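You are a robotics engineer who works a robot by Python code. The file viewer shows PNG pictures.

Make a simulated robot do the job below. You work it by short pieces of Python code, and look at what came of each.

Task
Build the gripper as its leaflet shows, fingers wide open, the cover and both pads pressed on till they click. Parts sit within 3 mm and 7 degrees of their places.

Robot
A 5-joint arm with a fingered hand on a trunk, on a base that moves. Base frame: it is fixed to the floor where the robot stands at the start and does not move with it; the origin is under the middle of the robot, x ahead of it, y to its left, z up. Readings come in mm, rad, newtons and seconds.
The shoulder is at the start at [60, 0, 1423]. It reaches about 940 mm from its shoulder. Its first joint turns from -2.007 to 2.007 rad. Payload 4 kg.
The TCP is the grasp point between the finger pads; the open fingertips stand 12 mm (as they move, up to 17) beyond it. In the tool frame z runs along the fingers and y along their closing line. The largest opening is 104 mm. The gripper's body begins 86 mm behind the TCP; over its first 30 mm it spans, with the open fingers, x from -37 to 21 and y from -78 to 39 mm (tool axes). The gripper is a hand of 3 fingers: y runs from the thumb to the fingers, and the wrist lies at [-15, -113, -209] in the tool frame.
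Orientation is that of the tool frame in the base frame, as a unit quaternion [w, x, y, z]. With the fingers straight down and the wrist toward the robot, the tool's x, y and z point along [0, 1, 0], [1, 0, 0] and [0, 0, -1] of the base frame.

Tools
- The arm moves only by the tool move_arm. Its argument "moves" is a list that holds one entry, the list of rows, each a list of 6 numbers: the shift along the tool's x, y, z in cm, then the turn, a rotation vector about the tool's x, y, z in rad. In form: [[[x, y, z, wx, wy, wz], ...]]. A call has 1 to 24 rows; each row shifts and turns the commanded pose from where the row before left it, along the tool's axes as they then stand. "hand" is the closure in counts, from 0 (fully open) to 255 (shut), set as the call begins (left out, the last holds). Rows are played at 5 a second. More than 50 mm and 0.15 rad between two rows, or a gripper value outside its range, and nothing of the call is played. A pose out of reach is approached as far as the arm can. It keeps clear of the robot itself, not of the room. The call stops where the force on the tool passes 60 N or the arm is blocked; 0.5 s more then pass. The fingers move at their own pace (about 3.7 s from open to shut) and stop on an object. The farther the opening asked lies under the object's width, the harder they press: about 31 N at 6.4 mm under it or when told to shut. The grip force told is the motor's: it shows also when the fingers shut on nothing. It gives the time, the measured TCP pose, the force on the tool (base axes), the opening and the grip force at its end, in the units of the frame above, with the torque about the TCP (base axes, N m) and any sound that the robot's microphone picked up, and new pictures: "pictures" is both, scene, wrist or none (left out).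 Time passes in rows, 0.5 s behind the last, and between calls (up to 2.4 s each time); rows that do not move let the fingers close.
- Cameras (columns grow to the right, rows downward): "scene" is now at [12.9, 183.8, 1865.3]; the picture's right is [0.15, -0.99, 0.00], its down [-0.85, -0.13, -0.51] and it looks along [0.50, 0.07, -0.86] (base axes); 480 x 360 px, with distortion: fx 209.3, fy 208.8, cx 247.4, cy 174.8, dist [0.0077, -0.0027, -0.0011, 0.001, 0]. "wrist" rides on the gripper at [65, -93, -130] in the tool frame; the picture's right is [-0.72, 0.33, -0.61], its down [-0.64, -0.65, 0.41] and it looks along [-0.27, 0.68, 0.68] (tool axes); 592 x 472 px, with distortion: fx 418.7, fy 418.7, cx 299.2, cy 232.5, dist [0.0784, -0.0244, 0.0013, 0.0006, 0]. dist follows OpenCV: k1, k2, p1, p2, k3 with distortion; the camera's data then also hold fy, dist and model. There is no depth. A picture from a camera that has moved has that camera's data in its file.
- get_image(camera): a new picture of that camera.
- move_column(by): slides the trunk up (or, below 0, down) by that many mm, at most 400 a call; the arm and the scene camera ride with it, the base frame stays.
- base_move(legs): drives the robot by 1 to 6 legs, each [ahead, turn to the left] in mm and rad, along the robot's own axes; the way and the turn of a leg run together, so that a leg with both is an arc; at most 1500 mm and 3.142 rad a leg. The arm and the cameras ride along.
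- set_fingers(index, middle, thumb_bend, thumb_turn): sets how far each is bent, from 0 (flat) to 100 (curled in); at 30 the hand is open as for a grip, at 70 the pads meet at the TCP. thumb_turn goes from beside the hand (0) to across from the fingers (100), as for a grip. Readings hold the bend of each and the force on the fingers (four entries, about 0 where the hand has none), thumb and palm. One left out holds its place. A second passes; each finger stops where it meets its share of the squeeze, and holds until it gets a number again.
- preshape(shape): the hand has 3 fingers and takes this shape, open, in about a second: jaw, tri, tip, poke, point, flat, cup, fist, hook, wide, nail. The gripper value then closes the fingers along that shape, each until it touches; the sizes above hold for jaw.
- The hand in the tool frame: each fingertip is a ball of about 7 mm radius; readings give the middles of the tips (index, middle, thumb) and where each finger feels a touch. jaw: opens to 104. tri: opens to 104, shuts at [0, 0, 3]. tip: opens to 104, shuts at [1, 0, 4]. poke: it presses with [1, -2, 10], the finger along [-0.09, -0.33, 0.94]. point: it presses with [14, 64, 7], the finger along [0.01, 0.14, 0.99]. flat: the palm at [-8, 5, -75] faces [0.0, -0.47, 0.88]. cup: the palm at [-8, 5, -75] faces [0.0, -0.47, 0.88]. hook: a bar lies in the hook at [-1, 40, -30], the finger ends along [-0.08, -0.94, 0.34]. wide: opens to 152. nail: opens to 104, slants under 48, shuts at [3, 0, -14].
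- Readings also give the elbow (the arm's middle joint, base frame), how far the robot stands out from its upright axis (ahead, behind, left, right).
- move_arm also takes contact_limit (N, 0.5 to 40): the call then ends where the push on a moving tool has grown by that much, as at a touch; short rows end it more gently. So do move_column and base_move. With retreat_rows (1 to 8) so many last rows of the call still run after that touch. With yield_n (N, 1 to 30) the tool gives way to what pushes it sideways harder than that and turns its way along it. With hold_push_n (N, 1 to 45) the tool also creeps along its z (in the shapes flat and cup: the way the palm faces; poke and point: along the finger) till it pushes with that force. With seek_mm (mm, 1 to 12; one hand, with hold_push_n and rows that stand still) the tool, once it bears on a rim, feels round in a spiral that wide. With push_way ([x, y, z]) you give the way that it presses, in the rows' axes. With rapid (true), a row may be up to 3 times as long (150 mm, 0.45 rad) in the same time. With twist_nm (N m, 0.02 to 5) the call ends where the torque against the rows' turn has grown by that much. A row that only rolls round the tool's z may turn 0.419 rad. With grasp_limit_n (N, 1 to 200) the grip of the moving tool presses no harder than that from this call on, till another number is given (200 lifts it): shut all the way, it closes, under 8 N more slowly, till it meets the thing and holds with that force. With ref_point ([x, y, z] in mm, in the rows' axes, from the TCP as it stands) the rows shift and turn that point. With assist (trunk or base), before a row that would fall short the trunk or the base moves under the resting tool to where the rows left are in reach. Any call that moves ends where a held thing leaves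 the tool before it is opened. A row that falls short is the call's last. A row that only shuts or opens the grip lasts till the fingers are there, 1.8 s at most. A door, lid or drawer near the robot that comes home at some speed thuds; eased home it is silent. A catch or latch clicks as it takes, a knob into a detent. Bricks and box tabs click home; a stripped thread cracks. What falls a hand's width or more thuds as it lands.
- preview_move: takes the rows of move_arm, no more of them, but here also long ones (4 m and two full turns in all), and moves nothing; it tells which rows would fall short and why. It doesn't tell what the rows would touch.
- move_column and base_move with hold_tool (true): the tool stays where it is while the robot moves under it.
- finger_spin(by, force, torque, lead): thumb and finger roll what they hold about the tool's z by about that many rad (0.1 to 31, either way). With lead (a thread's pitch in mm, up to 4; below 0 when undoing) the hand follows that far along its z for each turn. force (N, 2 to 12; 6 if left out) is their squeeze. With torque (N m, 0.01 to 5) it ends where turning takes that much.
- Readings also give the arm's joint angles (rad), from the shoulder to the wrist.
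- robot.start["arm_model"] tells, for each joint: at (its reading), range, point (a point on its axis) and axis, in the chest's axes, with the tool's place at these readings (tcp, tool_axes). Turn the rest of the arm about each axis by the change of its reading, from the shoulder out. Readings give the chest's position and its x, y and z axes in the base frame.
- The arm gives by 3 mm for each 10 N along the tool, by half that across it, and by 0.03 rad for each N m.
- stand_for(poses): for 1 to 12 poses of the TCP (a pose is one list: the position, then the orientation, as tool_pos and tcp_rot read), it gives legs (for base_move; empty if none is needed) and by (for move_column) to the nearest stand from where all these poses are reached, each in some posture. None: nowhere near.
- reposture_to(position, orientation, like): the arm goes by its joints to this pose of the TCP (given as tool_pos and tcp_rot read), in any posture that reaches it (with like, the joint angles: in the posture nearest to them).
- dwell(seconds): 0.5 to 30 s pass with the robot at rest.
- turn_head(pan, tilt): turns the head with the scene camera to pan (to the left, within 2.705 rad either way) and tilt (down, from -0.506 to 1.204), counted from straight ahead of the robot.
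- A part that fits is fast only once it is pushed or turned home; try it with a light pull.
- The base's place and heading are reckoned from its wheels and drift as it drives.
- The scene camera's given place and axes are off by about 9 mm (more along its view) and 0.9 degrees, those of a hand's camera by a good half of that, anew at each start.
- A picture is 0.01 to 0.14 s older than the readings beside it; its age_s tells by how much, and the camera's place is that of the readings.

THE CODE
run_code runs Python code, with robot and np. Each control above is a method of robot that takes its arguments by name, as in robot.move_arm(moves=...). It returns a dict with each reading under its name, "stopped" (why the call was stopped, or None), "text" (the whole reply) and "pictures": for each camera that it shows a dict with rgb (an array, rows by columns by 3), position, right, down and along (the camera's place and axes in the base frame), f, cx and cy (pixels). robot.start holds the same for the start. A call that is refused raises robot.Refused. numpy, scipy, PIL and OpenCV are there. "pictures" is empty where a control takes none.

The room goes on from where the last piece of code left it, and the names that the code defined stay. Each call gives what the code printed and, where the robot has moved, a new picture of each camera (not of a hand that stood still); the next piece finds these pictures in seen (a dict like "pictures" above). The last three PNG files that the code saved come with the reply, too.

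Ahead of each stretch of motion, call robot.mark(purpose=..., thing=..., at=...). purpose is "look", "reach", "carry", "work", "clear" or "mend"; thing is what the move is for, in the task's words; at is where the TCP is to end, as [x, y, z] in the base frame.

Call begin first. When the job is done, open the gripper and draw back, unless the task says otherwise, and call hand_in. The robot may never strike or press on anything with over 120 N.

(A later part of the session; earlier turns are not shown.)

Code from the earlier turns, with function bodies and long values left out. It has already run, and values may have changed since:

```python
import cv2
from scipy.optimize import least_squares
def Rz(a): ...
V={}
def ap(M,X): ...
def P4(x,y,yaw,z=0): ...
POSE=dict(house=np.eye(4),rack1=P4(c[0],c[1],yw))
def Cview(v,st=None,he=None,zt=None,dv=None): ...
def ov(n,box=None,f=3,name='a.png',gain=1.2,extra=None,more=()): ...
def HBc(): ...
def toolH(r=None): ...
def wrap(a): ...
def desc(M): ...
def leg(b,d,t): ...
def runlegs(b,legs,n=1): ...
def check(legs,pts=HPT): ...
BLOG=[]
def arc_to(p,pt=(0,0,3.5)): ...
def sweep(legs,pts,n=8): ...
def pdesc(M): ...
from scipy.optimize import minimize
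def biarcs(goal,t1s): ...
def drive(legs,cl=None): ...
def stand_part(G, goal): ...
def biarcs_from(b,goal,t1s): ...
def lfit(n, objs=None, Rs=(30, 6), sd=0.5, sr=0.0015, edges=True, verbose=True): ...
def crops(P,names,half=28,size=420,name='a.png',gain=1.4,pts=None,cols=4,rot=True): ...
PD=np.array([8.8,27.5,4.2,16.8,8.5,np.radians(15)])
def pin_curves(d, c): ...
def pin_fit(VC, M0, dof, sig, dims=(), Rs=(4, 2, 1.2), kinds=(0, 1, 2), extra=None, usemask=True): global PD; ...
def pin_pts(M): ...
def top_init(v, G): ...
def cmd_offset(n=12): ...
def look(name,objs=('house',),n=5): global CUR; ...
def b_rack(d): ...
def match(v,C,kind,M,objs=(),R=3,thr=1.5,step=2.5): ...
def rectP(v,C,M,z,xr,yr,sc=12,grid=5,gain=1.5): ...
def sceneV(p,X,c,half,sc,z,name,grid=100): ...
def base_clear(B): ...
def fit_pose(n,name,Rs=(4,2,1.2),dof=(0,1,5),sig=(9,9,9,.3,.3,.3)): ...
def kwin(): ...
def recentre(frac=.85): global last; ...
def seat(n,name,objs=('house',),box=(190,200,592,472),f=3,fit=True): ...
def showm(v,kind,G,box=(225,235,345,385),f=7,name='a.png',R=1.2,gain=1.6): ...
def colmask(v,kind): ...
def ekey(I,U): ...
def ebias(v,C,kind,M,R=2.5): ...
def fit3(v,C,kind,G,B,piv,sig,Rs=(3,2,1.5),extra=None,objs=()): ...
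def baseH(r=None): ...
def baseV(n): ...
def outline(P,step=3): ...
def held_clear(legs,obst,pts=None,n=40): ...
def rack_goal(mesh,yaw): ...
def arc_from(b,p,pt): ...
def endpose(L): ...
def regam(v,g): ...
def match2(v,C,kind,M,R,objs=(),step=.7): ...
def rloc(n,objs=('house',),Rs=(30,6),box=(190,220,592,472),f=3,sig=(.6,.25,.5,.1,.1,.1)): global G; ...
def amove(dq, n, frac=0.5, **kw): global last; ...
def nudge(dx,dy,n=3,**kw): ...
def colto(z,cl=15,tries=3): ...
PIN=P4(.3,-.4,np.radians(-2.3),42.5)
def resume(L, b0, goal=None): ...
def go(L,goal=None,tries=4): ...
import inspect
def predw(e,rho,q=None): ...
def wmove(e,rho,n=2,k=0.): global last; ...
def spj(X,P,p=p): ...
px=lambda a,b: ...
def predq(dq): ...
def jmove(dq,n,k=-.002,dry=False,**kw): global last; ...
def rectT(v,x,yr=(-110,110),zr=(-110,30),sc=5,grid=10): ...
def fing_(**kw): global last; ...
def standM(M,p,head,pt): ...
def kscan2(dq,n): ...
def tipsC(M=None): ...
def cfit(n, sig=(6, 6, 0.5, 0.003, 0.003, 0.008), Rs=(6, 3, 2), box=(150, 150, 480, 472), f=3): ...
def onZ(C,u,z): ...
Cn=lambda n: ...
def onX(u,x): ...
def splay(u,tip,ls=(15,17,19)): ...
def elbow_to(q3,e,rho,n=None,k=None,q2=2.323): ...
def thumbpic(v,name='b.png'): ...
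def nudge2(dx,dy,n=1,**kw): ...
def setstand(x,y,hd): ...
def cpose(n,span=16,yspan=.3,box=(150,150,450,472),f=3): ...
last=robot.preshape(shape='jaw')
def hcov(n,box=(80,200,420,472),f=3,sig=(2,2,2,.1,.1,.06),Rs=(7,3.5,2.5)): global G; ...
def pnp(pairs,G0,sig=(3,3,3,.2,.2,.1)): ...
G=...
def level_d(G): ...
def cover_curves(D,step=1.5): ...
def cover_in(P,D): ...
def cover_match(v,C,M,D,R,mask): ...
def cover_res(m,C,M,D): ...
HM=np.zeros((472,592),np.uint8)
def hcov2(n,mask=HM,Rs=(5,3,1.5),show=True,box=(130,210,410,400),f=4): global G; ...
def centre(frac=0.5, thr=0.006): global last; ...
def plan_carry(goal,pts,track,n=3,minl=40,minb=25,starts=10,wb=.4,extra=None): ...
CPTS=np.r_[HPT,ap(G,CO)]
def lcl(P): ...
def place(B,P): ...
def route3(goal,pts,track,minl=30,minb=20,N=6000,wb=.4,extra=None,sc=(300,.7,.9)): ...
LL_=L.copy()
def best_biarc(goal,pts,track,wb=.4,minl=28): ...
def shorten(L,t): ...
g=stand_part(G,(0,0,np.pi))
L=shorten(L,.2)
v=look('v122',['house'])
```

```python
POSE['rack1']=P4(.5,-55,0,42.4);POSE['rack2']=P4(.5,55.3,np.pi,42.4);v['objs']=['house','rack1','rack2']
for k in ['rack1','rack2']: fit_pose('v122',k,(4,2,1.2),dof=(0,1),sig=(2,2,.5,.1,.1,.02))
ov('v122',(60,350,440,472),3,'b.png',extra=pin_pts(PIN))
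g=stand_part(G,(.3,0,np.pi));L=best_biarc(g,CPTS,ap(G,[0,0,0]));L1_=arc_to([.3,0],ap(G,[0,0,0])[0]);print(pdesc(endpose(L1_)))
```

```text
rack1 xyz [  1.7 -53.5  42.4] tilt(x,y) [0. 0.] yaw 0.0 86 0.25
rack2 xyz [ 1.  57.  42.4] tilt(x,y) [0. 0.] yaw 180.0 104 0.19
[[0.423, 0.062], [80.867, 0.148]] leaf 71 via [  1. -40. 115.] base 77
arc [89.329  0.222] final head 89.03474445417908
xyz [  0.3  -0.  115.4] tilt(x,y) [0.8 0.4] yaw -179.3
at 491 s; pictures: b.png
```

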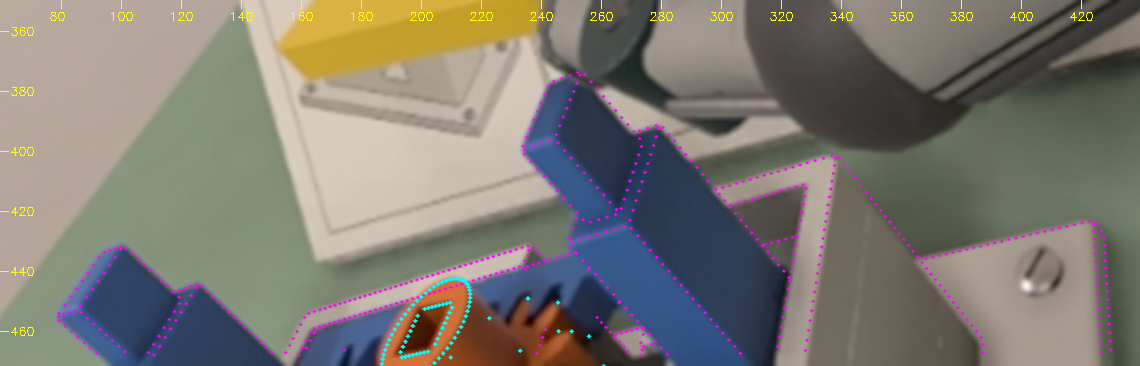

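```python
g=stand_part(G,(.8,.6,np.pi));L=best_biarc(g,CPTS,ap(G,[0,0,0]));drive(L,3)
v=look('v123',['house']);lfit('v123',Rs=(30,6));M=hcov2('v123',show=False)
v['objs']=['house','rack1','rack2'];ov('v123',(100,210,440,472),3,more=[('cover',M)])
```

```text
[[-0.05, 0.079], [81.524, 0.131]] leaf 71 via [ -8. -30. 115.] base 76
q2 2.313 win (np.float64(0.008), np.float64(0.042))
t 491.7 tcp [596.0, 274.6, 924.2] q [-1.243  2.313  0.319 -1.014  1.37 ] col 1477.2 F [-0.2, 0.2, 0.4] w 36.0 31.0 ['touch: [-, [-10.0, 36.7, 4.4], [-0.6, -21.6, 3.5]]']
t 494.8 tcp [540.8, 327.5, 925.5] q [-1.243  2.313  0.319 -1.014  1.37 ] col 1476.0 F [-0.5, -0.2, -0.1] w 36.6 31.1 ['touch: [-, [-10.1, 36.5, 4.6], [-0.9, -21.7, 3.4]]']
  base want [-458.973 -533.37    -0.361] odom [-462.442 -531.91    -0.363] xyz [-11.1 -16.4 123.1] head 88.3 e 9.2 rho 7.5
v123 leaf 44 0.05 [('house', 204, 0.37)] dv [ 0.2  0.  -0. ] xyz [-10.3 -16.3 123.3] head 88.5 e 9.1 rho 7.5 shift [0.8 0.  3.4]
v123 196 0.1 +- [0.38 0.41 0.22] [0.09 0.1  0.17] xyz [ -0.3   2.3 114.8] tilt(x,y) [ 1.9 -0.6] yaw -179.9 tips [[9.0, 20.3, 13.7], [-30.8, 17.5, 4.4], [34.7, 14.8, 4.9]]
at 495 s; pictures: scene, wrist, a.png
```

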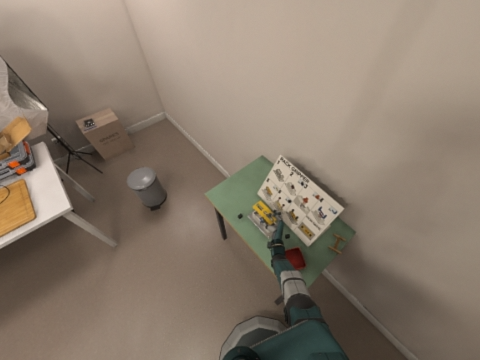

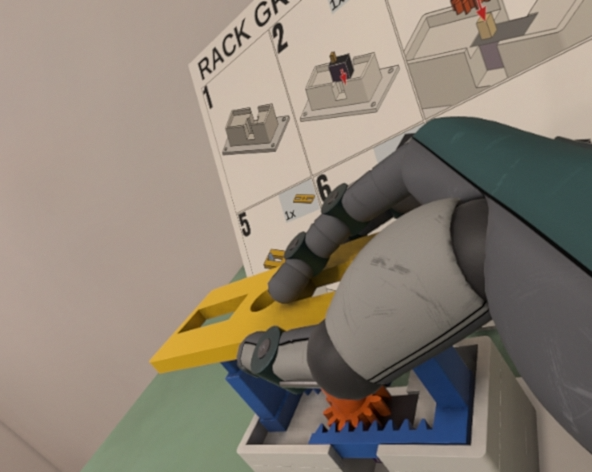

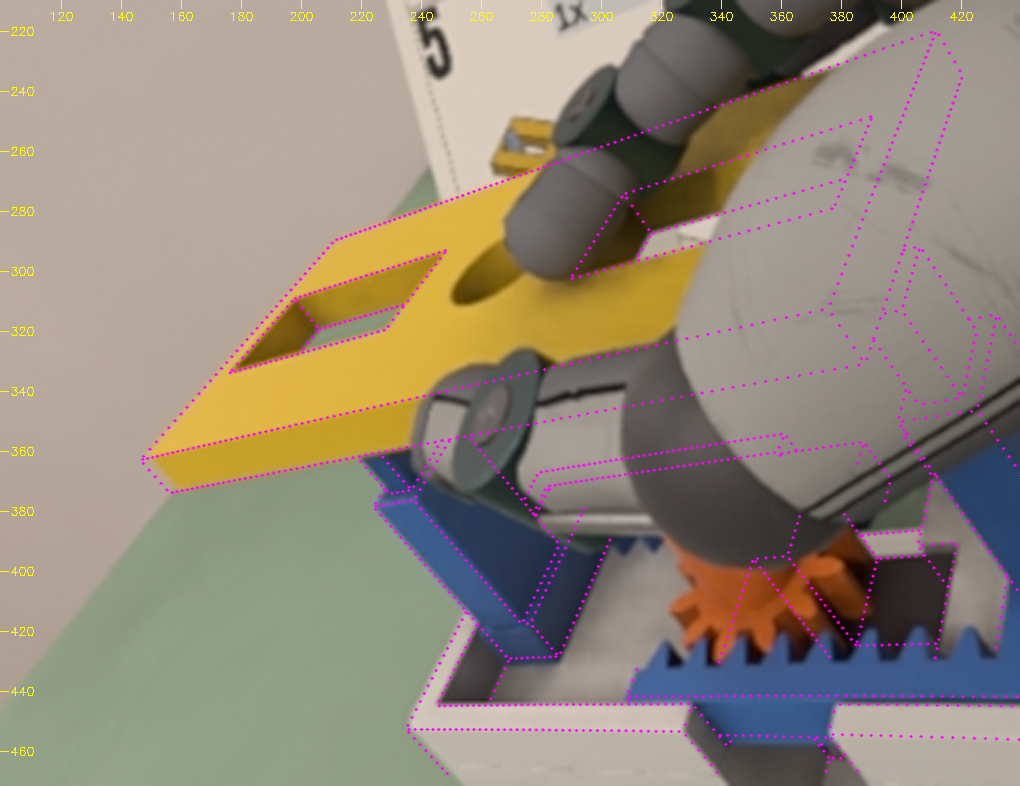

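```python
def trim(M,target,level=True,n=1,dry=False,k=None,**kw):
    # M: part as measured now; small step of joint 1, elbow and wrist that brings it to target (x,y), level
    Gm=np.linalg.inv(toolH())@M;dqf=lambda x:np.array([x[0],0,x[1],-x[1]+x[2],x[3]])
    f=lambda x:(lambda P:np.r_[P[:2,3]-target,(P[:2,2] if level else x[2:])*100])(predq(dqf(x))@Gm)
    dq=dqf(least_squares(f,np.zeros(4)).x);print('trim',dq.round(4),pdesc(predq(dq)@Gm));kk=kscan2(dq,n)
    if not dry: return jmove(dq,n,k=float(np.clip(kk,-.004,.008)) if k is None else k,**kw)
trim(M,[.6,.6],dry=True)
```

```text
trim [ 0.003  0.     0.003 -0.017 -0.033] xyz [  0.6   0.6 116.3] tilt(x,y) [-0.  0.] yaw -180.0
1 ooooooooooooOoooooooooooo
at 495 s; pictures: scene, wrist
```

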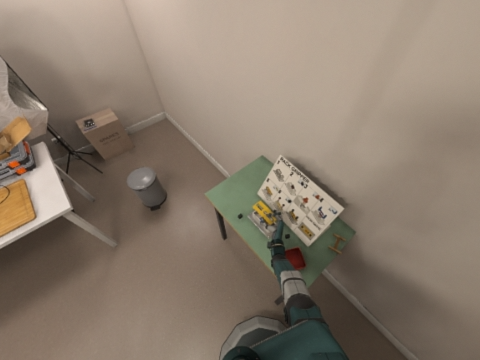

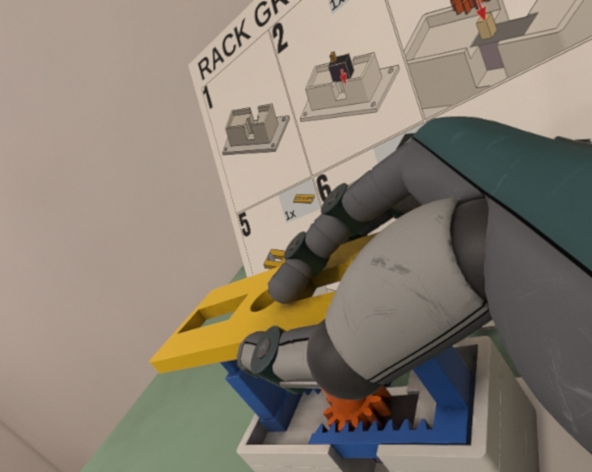

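```python
trim(M,[.6,.6],k=.004)
def cloc(n,mask=HM,box=(100,210,440,472)):
    v=look(n,['house']);v['objs']=['house'];lfit(n,Rs=(30,6));M=hcov2(n,mask,show=False);v['objs']=['house','rack1','rack2'];ov(n,box,3,more=[('cover',M)]);print('   slot ends',ap(M,[[0,-55.3,0],[0,55.3,0]]).round(1).tolist());return M
M=cloc('v124')
```

```text
trim [ 0.003  0.     0.003 -0.017 -0.033] xyz [  0.6   0.6 116.3] tilt(x,y) [-0.  0.] yaw -180.0
1 ooooooooooooOoooooooooooo
t 495.6 tcp [543.1, 325.8, 925.9] q [-1.241  2.302  0.34  -1.035  1.337] col 1476.0 F [-0.1, 0.1, -0.1] w 36.6 30.8 ['touch: [-, [-9.0, 37.5, 4.1], [-0.4, -21.0, 3.6]]']
xyz [ -9.1 -17.1 124.6] head 88.5 e 9.8 rho 9.4
v124 leaf 48 0.06 [('house', 205, 0.43)] dv [-0.2 -0.   0. ] xyz [ -8.8 -18.  124.4] head 88.5 e 9.8 rho 9.3 shift [ 0.2 -0.9 -0.8]
v124 198 0.11 +- [0.39 0.42 0.22] [0.09 0.1  0.17] xyz [  1.4   0.3 116. ] tilt(x,y) [0.2 0.4] yaw 180.0 tips [[8.9, 20.3, 13.6], [-30.8, 17.5, 4.4], [34.7, 14.8, 4.9]]
   slot ends [[1.5, 55.6, 115.6], [1.4, -55.0, 116.4]]
at 496 s; pictures: scene, wrist, a.png
```

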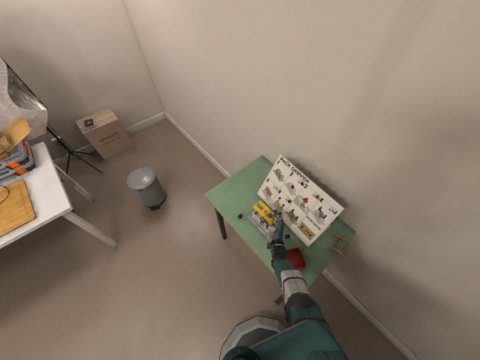

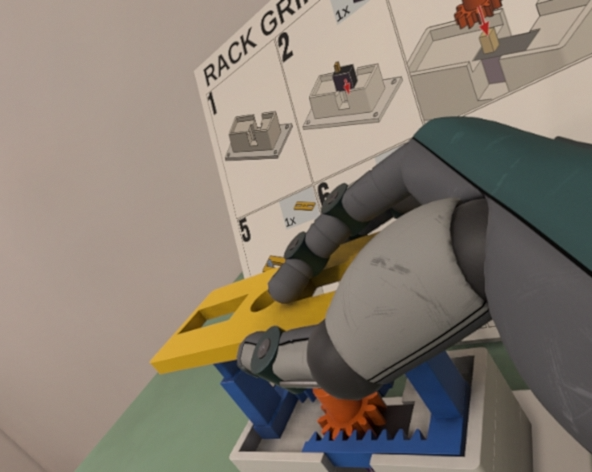

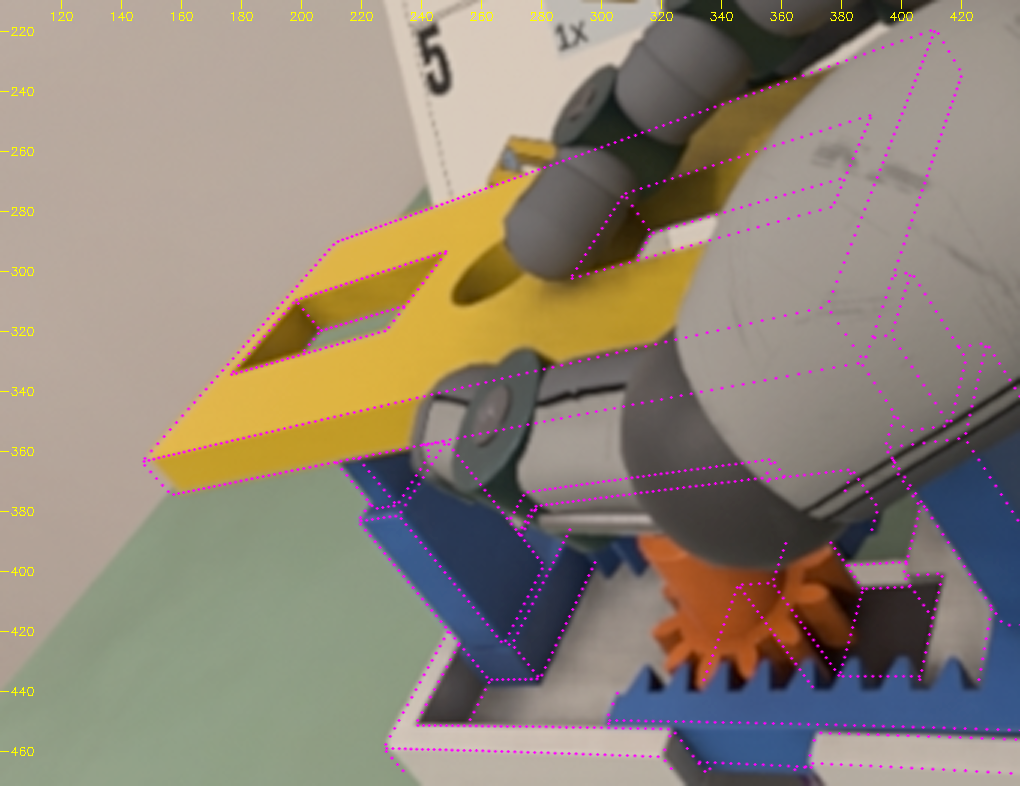

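```python
colto(last['chest position'][2]-27,1.6,tries=2);print(last['finger forces'])
HM2=HM.copy();cv2.fillPoly(HM2,[np.array([(182,322),(196,300),(212,300),(222,322),(200,334)])],1)
M=cloc('v125',HM2)
```

```text
q2 2.302 win (np.float64(0.0), np.float64(0.018))
t 495.9 tcp [542.7, 325.3, 926.0] q [-1.241  2.304  0.339 -1.035  1.337] col 1476.0 F [0.4, 0.5, -0.9] w 36.6 30.6 ['touch: [-, [-10.1, 37.8, 3.6], [0.0, -20.4, 2.8]]']
t 498.2 tcp [542.6, 326.2, 897.2] q [-1.241  2.325  0.297 -1.016  1.337] col 1449.9 F [0.6, 0.6, 0.6] w 36.6 31.0 ['touch: [-, [-10.2, 37.1, 4.2], [0.7, -21.6, 3.1]]']
[0.1, 24.1, 0.0, 0.1, 24.0, 0.0]
v125 leaf 52 0.05 [('house', 148, 0.31)] dv [-0.4 -0.1  0.1] xyz [ -9.5 -17.5  97.5] head 88.5 e 9.8 rho 9.3 shift [-0.8  0.3  0.6]
v125 167 0.09 +- [0.44 0.47 0.26] [0.11 0.11 0.21] xyz [ 0.9  1.1 89.2] tilt(x,y) [ 0.  -0.1] yaw -180.0 tips [[9.0, 20.4, 13.7], [-30.7, 17.7, 4.4], [34.8, 15.0, 5.0]]
   slot ends [[0.9, 56.4, 89.2], [0.9, -54.2, 89.1]]
at 498 s; pictures: scene, wrist, a.png
```

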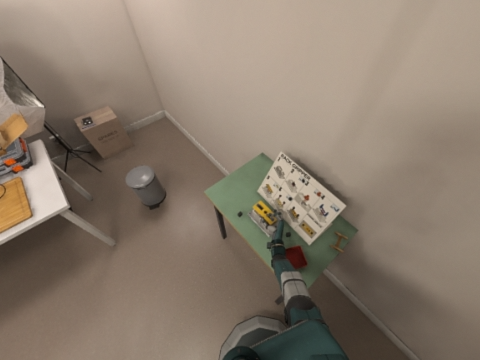

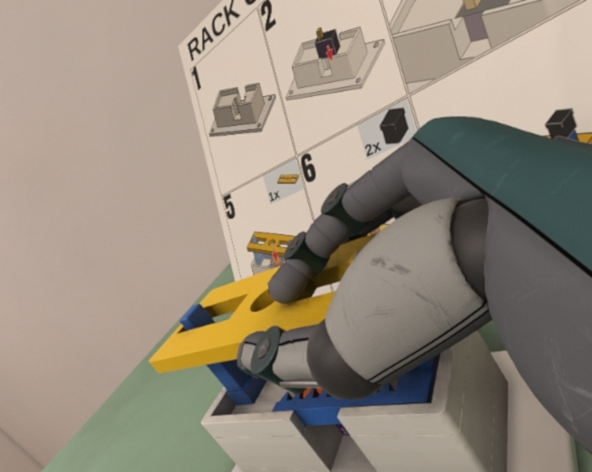

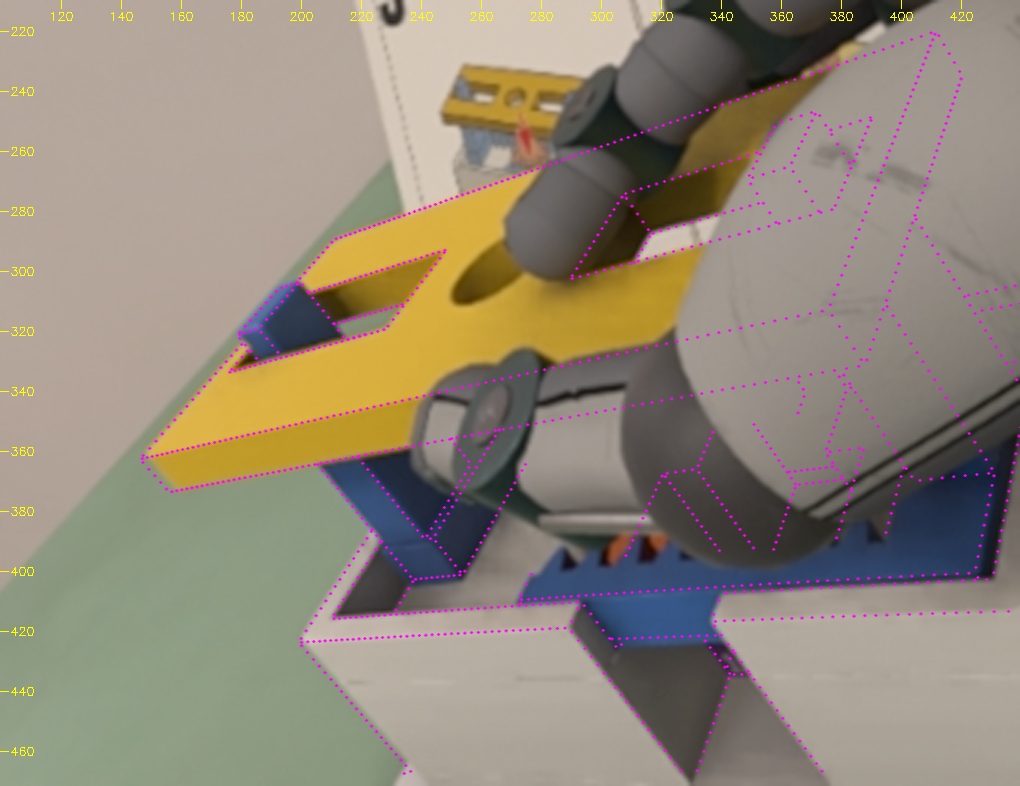

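```python
colto(last['chest position'][2]-16,1.6,tries=2);print(last['finger forces'])
cv2.fillPoly(HM2,[np.array([(160,305),(180,280),(205,290),(222,322),(185,338)])],1)
M=cloc('v126',HM2)
```

```text
q2 2.325 win (np.float64(-0.002), np.float64(0.014))
t 498.5 tcp [542.6, 326.2, 897.1] q [-1.241  2.325  0.297 -1.014  1.337] col 1449.9 F [0.8, 0.2, -1.2] w 36.6 31.2 ['touch: [-, [-10.1, 36.7, 3.5], [0.3, -21.4, 2.5]]']
t 500.2 tcp [542.8, 326.5, 882.4] q [-1.241  2.327  0.293 -1.014  1.337] col 1434.5 F [0.5, -0.4, -0.6] w 36.6 30.7 ['touch: [-, [-10.0, 37.5, 3.0], [0.0, -20.9, 3.8]]']
[0.1, 24.0, 0.0, 0.0, 24.0, 0.0]
v126 leaf 56 0.04 [('house', 99, 0.35)] dv [-1.1 -0.2  0.2] xyz [ -9.8 -17.6  81.4] head 88.5 e 9.8 rho 9.3 shift [-0.9  0.2  0.3]
v126 152 0.07 +- [0.54 0.55 0.32] [0.14 0.13 0.26] xyz [ 0.7  1.1 72.9] tilt(x,y) [-0.  0.] yaw -179.8 tips [[9.2, 20.5, 13.8], [-30.6, 17.8, 4.4], [35.0, 15.0, 5.1]]
   slot ends [[0.5, 56.4, 72.9], [0.8, -54.2, 73.0]]
at 500 s; pictures: scene, wrist, a.png
```

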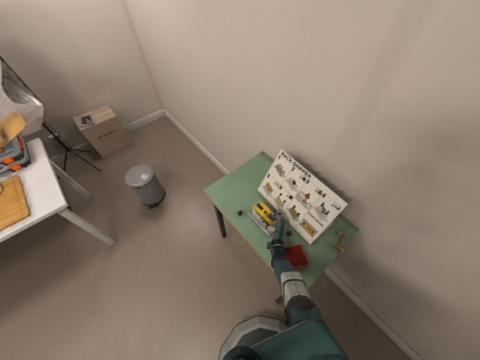

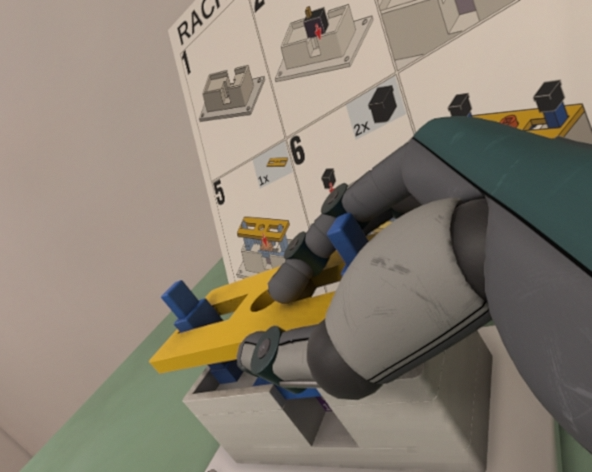

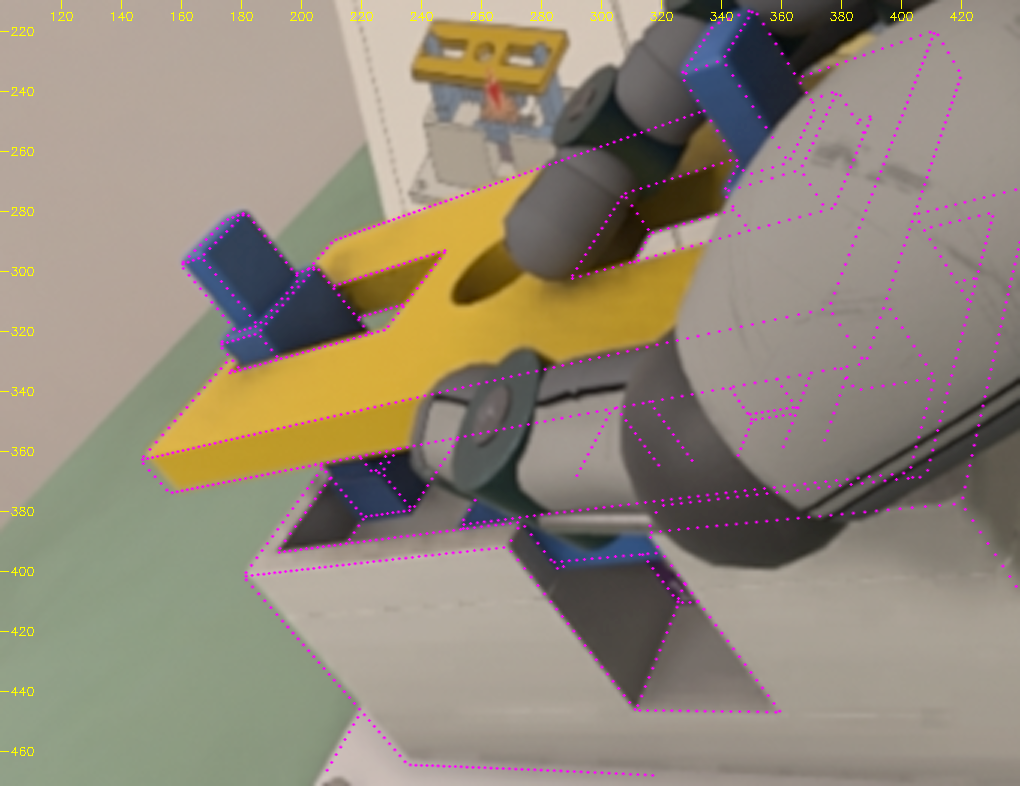

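```python
colto(last['chest position'][2]-21,2,tries=2);print(last['finger forces'],last['text'].split('\n')[-3:])
cv2.fillPoly(HM2,[np.array([(130,270),(160,240),(205,280),(222,322),(175,335)]),np.array([(280,170),(330,170),(380,240),(330,300),(315,270)]),np.array([(235,285),(270,270),(275,300),(255,316)])],1)
M=cloc('v127',HM2)
```

```text
q2 2.327 win (np.float64(-0.002), np.float64(0.014))
t 500.5 tcp [542.9, 326.5, 882.3] q [-1.241  2.327  0.293 -1.014  1.337] col 1434.4 F [0.7, 0.0, -0.1] w 36.6 31.0 ['touch: [-, [-9.4, 36.9, 3.8], [0.3, -21.1, 3.1]]']
t 501.6 tcp [542.5, 328.7, 879.9] q [-1.241  2.328  0.288 -1.011  1.337] col 1430.7 F [-0.5, 1.1, 1.6] w 36.2 30.6 ['touch: [-, [-10.6, 36.6, 3.7], [-0.1, -20.1, 3.2]]', 'stopped: the force on the tool changed by as much as was asked; the commanded pose is now the measured one']
[0.0, 23.8, 0.1, 0.0, 23.7, 0.0] ['head pan, tilt: [1.201, 0.951]', 'stops so far: 56', 'stopped: the force on the tool changed by as much as was asked; the commanded pose is now the measured one']
v127 leaf 55 0.03 [('house', 102, 0.29)] dv [-0.8 -0.1  0.1] xyz [ -9.5 -17.1  78.7] head 88.5 e 9.7 rho 9.4 shift [ 0.3 -0.6  0.1]
v127 29 0.32 +- [1.35 1.11 0.89] [0.46 0.37 0.72] xyz [ 0.4  1.1 70.3] tilt(x,y) [-2.  -1.3] yaw 179.9 tips [[8.0, 19.7, 14.5], [-31.6, 16.8, 1.4], [34.1, 14.5, 6.6]]
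   slot ends [[0.5, 56.4, 71.5], [0.4, -54.2, 69.0]]
at 502 s; pictures: scene, wrist, a.png
```

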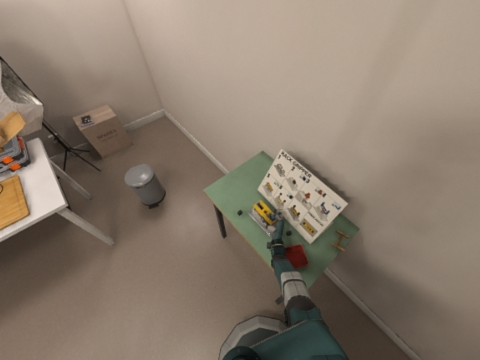

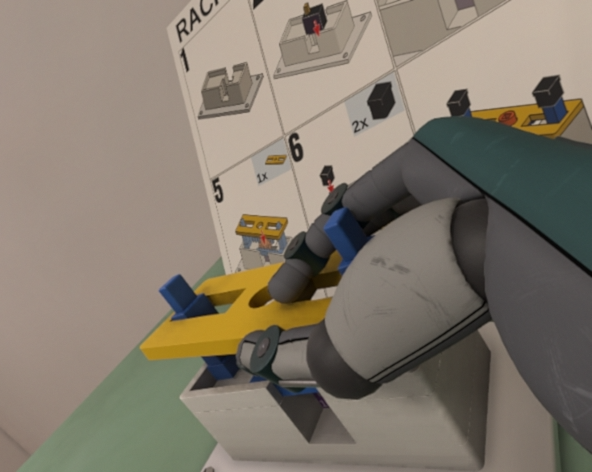

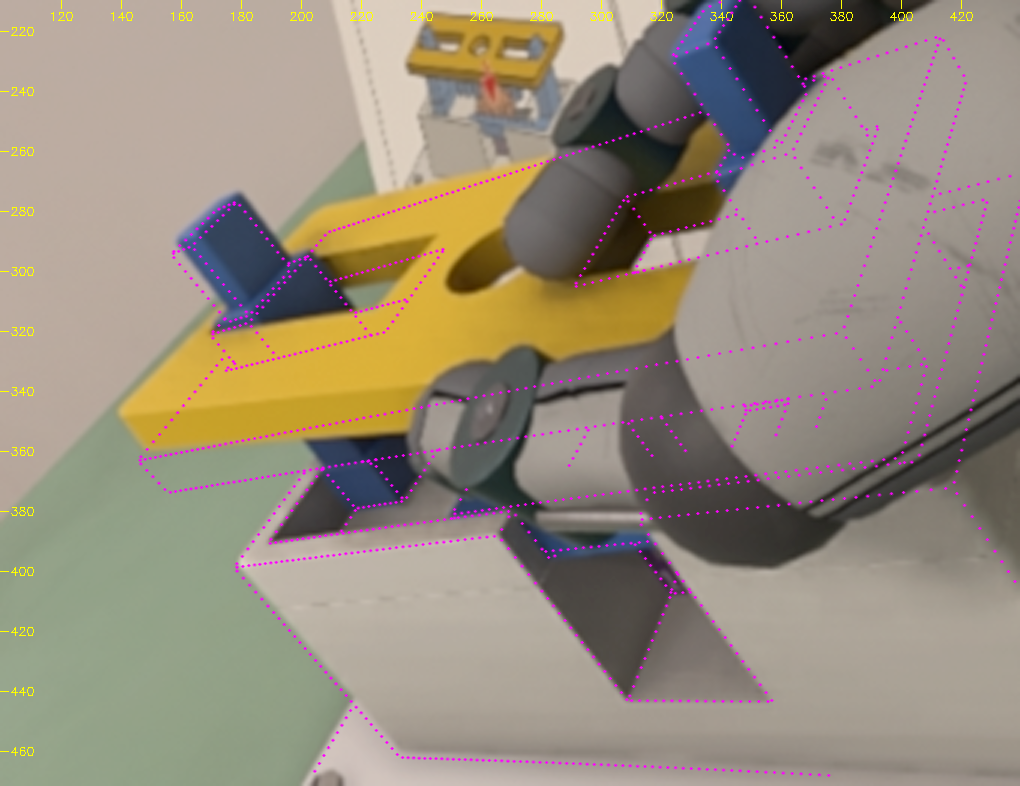

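```python
G=pnp([((28.8,-67.5,7.45),(137.5,346.5)),((-28.8,-67.5,7.45),(205.5,278)),((-9.8,-19.9,7.45),(245.5,287.5)),((9.8,-19.9,7.45),(225,312.5)),((28.8,-67.5,-.35),(146,359))],G,sig=(1,1,1,.2,.05,.02))
M=hcov2('v127',HM2,Rs=(3,2,1.5),box=(120,190,400,400))
R12={k:POSE[k].copy() for k in('rack1','rack2')}
for n in ('v126','v127'):
    for k in R12: POSE[k]=R12[k].copy();fit_pose(n,k,(4,2,1.2),dof=(0,1,2),sig=(.5,.5,1,.1,.1,.02))
for k in R12: POSE[k]=R12[k]
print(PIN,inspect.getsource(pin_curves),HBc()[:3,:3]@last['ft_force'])
```

```text
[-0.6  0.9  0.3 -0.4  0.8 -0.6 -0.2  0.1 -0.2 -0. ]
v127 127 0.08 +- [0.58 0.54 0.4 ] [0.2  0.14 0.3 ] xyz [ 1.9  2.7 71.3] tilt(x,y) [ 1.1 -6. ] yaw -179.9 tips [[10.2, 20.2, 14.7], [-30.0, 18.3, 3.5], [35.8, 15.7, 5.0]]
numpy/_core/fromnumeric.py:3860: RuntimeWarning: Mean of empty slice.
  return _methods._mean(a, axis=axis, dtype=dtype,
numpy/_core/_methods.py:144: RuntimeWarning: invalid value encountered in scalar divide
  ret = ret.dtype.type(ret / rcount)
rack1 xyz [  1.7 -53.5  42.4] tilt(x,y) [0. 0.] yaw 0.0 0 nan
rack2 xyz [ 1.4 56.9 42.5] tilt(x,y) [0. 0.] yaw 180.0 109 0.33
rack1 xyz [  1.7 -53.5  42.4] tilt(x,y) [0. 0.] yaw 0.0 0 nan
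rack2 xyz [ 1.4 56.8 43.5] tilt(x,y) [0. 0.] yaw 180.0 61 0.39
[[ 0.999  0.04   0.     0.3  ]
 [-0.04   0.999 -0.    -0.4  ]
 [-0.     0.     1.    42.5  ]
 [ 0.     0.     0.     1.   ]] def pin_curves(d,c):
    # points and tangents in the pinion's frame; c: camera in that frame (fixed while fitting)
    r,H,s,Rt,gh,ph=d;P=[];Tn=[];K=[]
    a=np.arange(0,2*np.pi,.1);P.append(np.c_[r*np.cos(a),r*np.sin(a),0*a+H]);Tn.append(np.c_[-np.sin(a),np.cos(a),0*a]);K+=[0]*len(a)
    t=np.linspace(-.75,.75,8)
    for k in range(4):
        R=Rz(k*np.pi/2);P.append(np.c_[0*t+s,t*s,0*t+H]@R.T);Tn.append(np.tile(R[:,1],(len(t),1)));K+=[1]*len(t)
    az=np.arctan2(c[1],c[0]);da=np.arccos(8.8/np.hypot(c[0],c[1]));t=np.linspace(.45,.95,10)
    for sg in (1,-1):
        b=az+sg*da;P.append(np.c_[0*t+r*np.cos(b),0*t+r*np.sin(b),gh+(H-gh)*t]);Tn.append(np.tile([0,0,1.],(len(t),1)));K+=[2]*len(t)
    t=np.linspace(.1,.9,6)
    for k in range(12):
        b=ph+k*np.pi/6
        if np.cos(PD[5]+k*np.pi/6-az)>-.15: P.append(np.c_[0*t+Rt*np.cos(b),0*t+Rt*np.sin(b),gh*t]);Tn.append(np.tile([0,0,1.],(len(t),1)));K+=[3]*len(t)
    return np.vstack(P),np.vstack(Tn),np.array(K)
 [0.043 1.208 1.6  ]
at 502 s; pictures: a.png
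```

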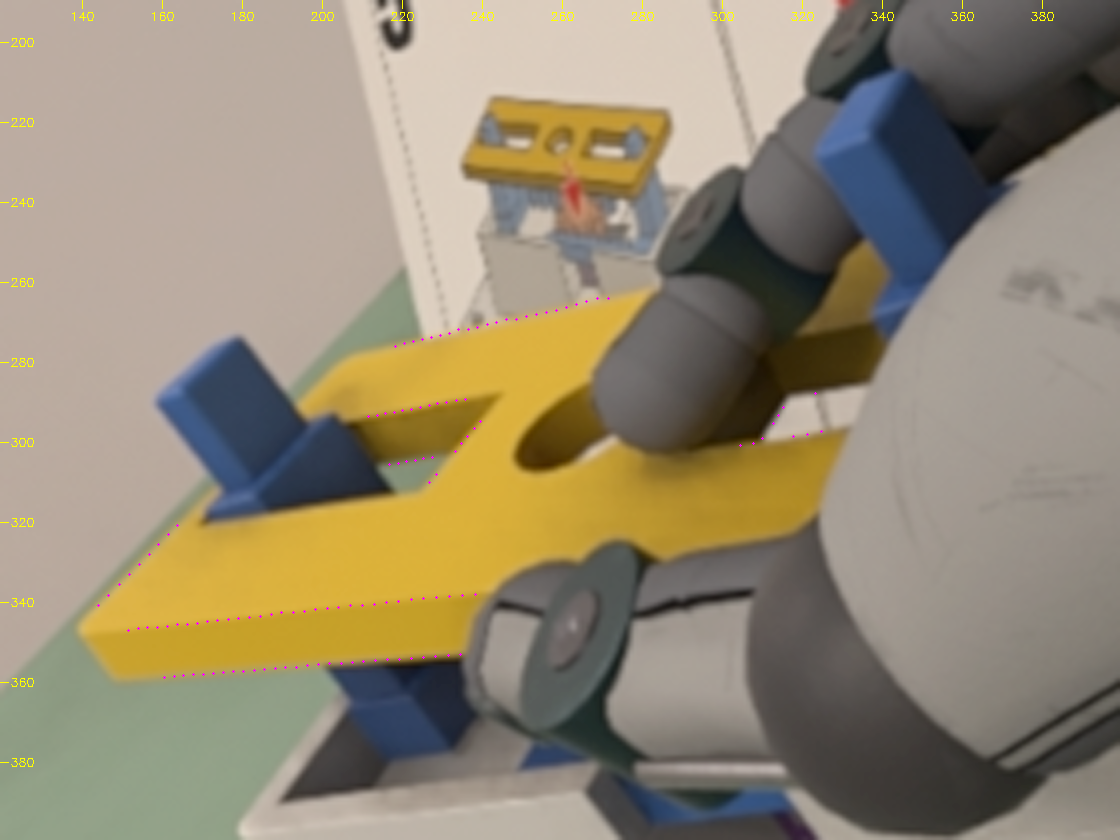

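```python
print(PD)
for n in ('v88','v122'):
    try: Mp=pin_fit(V[n],Cview(V[n]),PIN.copy());print(n,pdesc(Mp))
    except Exception as ex: print(ex)
crops([0,0,66],['v88','v122'],half=20,size=600,cols=2,name='a.png',pts=pin_pts(PIN))
```

```text
[ 8.99 27.    4.2  17.3   9.5   0.  ]
pin_fit() missing 1 required positional argument: 'sig'
pin_fit() missing 1 required positional argument: 'sig'
at 502 s; pictures: a.png
```

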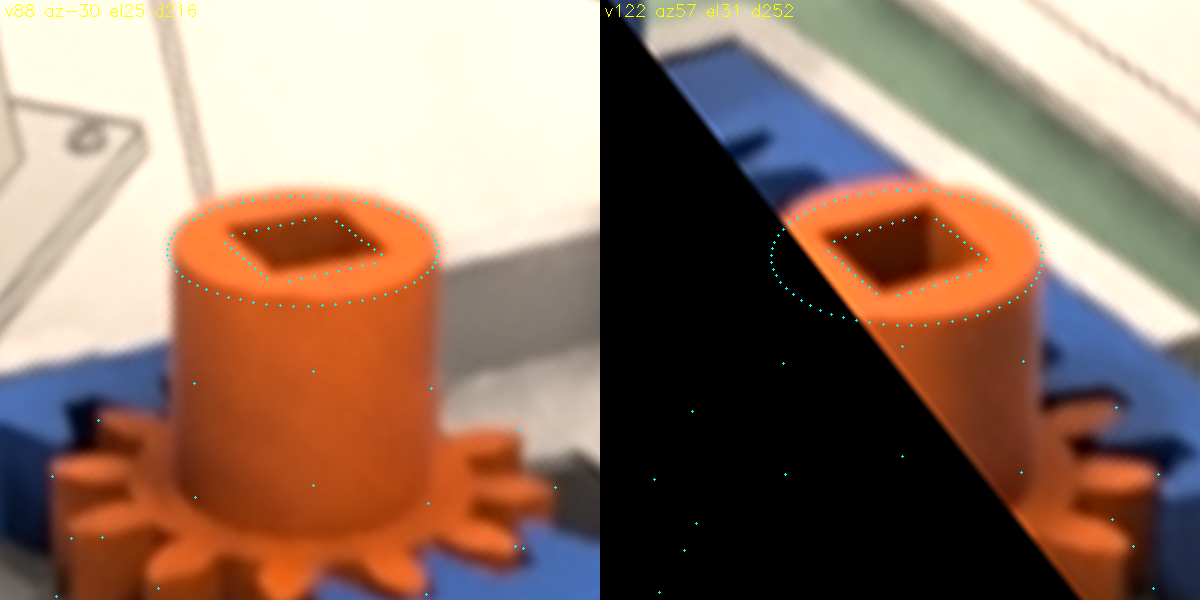

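```python
dq=[.0015,0,.004,-.004,0];print(desc(toolH()),desc(predq(dq)));k=kscan2(dq,1);jmove(dq,1,k=0.,contact_limit=3)
M=cloc('v128',HM2)
```

```text
xyz [ -9.5 -17.1  79.5] head 88.5 e 9.7 rho 9.4 xyz [ -9.4 -18.6  78.7] head 88.4 e 9.7 rho 9.4
1 ooooooooooooOoooooooooooo
t 502.1 tcp [542.5, 328.4, 880.0] q [-1.241  2.328  0.29  -1.011  1.337] col 1430.7 F [0.2, -0.1, 2.1] w 36.2 31.2 ['touch: [-, [-10.5, 35.7, 4.0], [-0.4, -19.3, 3.0]]']
xyz [ -9.9 -17.7  78.9] head 88.5 e 9.8 rho 9.4
v128 leaf 55 0.04 [('house', 101, 0.3)] dv [-0.2 -0.   0. ] xyz [ -9.5 -17.1  78.6] head 88.5 e 9.7 rho 9.4 shift [0.4 0.6 0. ]
v128 125 0.08 +- [0.6  0.56 0.41] [0.21 0.15 0.32] xyz [ 1.8  2.6 71.3] tilt(x,y) [ 1.1 -6. ] yaw -179.9 tips [[10.2, 20.0, 14.7], [-30.0, 18.2, 3.5], [35.8, 15.6, 5.0]]
   slot ends [[1.9, 57.6, 77.2], [1.8, -52.4, 65.5]]
at 502 s; pictures: scene, wrist, a.png
```

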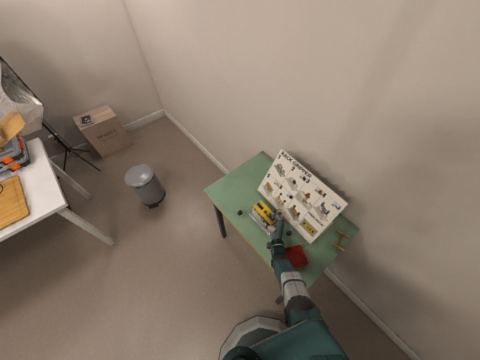

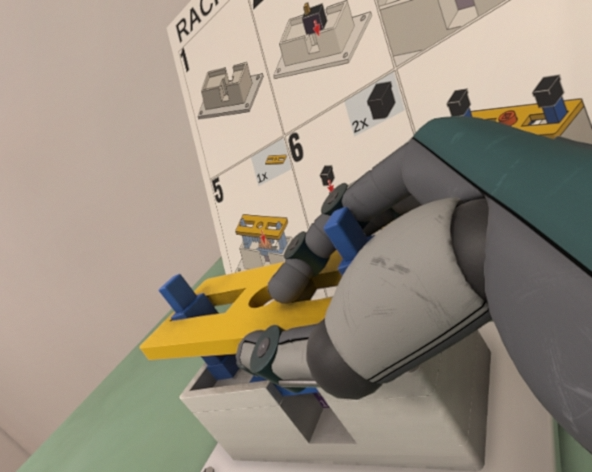

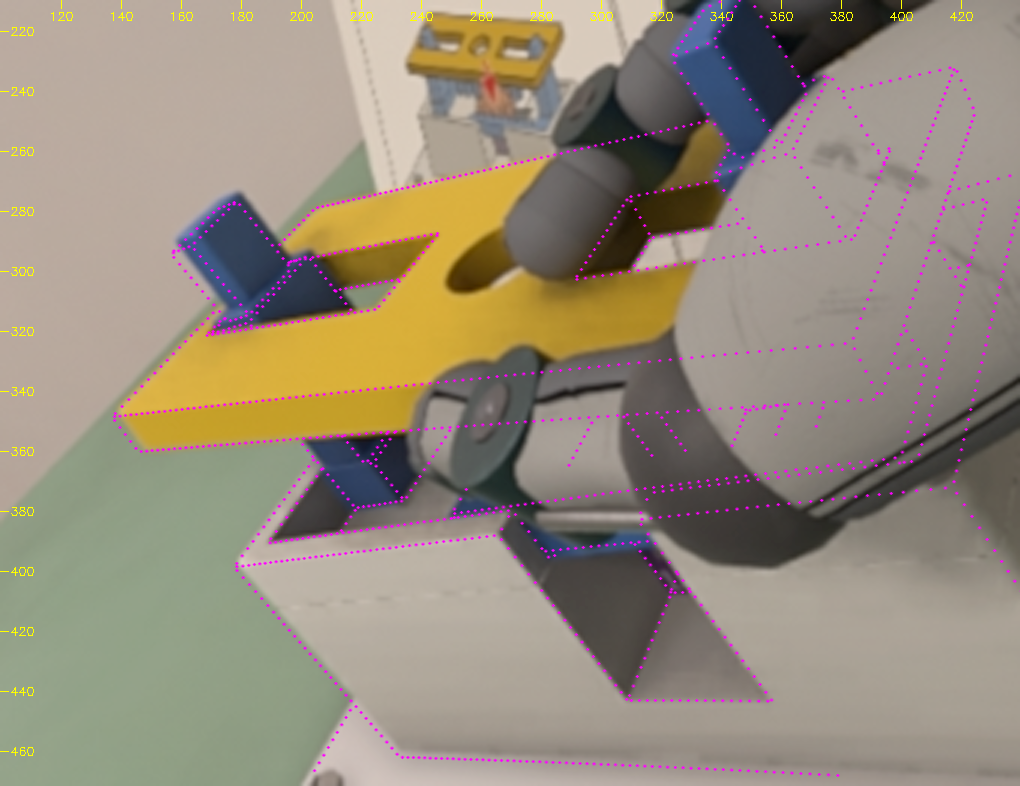

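```python
cmd_offset()
dq=[0,0,.004,-.004-.006,.003];print(desc(toolH()),desc(predq(dq)));jmove(dq,2,k=0.,contact_limit=3);cmd_offset()
M=cloc('v129',HM2)
```

```text
cmd-meas (H) [-1.18 -2.03 -0.29] stretch -1.20
xyz [ -9.5 -17.1  78.9] head 88.5 e 9.8 rho 9.4 xyz [-10.2 -18.   79.6] head 88.4 e 9.4 rho 9.5
t 503.1 tcp [541.9, 328.3, 879.6] q [-1.241  2.313  0.318 -1.025  1.337] col 1430.7 F [0.3, -0.3, 1.6] w 36.2 30.6 ['touch: [-, [-11.0, 36.7, 3.7], [-0.2, -21.6, 2.5]]', "stopped in row 2: the arm was blocked (arm near the robot's body); the commanded pose is now the measured one"]
xyz [ -9.5 -17.   79.7] head 88.5 e 9.8 rho 9.4
cmd-meas (H) [-0.87 -1.88  0.81] stretch -1.87
v129 leaf 55 0.04 [('house', 96, 0.33)] dv [-0.9 -0.2  0.2] xyz [ -9.8 -17.3  78.7] head 88.5 e 9.8 rho 9.4 shift [-0.3 -0.3  0.3]
v129 126 0.08 +- [0.59 0.57 0.41] [0.21 0.15 0.32] xyz [ 1.4  2.3 71.5] tilt(x,y) [ 0.8 -6.5] yaw 179.9 tips [[10.0, 19.9, 14.9], [-30.2, 18.1, 3.4], [35.7, 15.6, 5.3]]
   slot ends [[1.6, 57.3, 77.7], [1.2, -52.6, 65.2]]
at 503 s; pictures: scene, wrist, a.png
```

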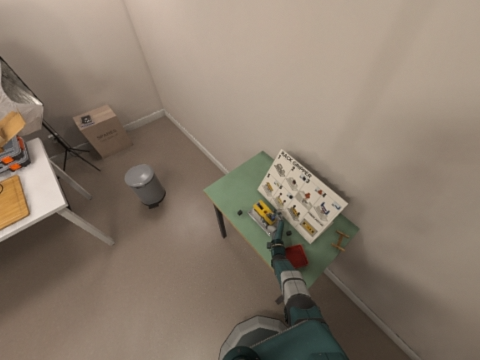

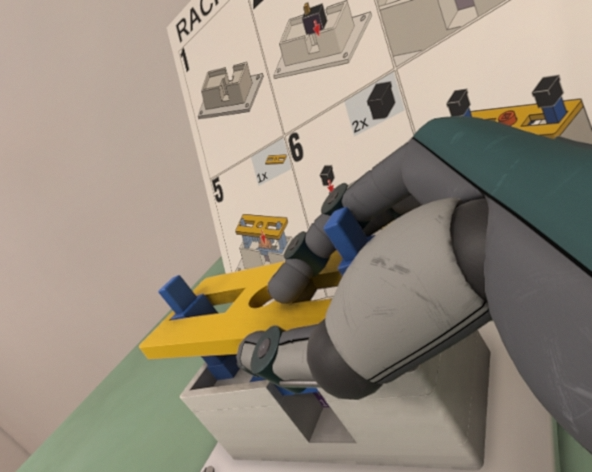

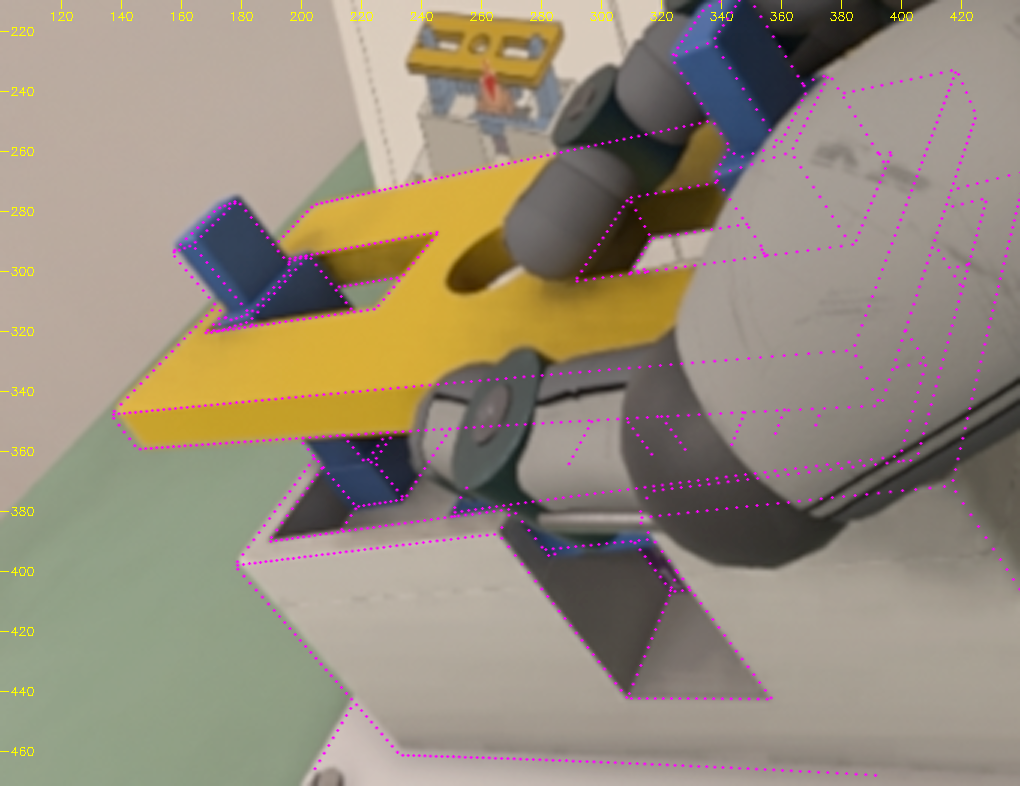

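```python
for b0,Lg,b1,cur in BLOG:
    Lg=np.array(Lg,float)
    if len(Lg)==1 and abs(Lg[0,0])<25 and abs(Lg[0,1])<.06:
        d=(Rz(b0[2]+Lg[0,1]/2).T@np.r_[b1[:2]-b0[:2],0])[:2];print(Lg[0].round(4),'->',d.round(2),round(wrap(b1[2]-b0[2]),4))
```

```text
[18.149  0.035] -> [20.9   0.52] 0.0336
[-8.     0.028] -> [-8.46  1.17] 0.028
[17.357  0.059] -> [14.22  6.18] 0.0592
[-10.085   0.032] -> [-7.62 -2.64] 0.031
[ 2.845 -0.005] -> [ 6.24 -0.94] -0.0055
[9.002 0.018] -> [5.27 2.01] 0.0181
[-19.884  -0.025] -> [-22.6    0.91] -0.0265
[ 4.    -0.043] -> [3.8  0.61] -0.0279
[ 0.    -0.034] -> [ 0.05 -0.22] -0.0349
[ 0.    -0.016] -> [ 0.14 -0.01] -0.0165
at 503 s; pictures: none, as the robot has not moved
```

```python
dq=[.001,0,.005,-.005-.008,0];print(desc(toolH()),desc(predq(dq)));k=kscan2(dq,1);jmove(dq,1,k=.004)
M=cloc('v130',HM2)
```

```text
xyz [ -9.8 -17.3  79.7] head 88.5 e 9.8 rho 9.4 xyz [-10.2 -18.8  80.5] head 88.4 e 9.4 rho 9.7
1 ooooooooooooOoooooooooooo
t 503.6 tcp [542.0, 328.3, 879.6] q [-1.241  2.313  0.319 -1.025  1.337] col 1430.7 F [0.1, 0.0, 1.3] w 36.1 30.8 ['touch: [-, [-10.8, 36.6, 3.2], [-0.6, -21.7, 3.7]]']
xyz [-10.  -17.5  79.2] head 88.5 e 9.8 rho 9.4
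v130 leaf 55 0.04 [('house', 96, 0.31)] dv [-0.5 -0.1  0.1] xyz [ -9.8 -17.3  78.7] head 88.5 e 9.8 rho 9.4 shift [ 0.2  0.2 -0. ]
v130 122 0.08 +- [0.56 0.5  0.41] [0.21 0.15 0.3 ] xyz [ 1.1  1.8 71.6] tilt(x,y) [ 0.1 -6.4] yaw -179.9 tips [[9.5, 19.4, 14.7], [-30.5, 17.7, 2.8], [35.7, 15.1, 4.5]]
   slot ends [[1.0, 56.7, 77.8], [1.1, -53.2, 65.5]]
at 504 s; pictures: scene, wrist, a.png
```

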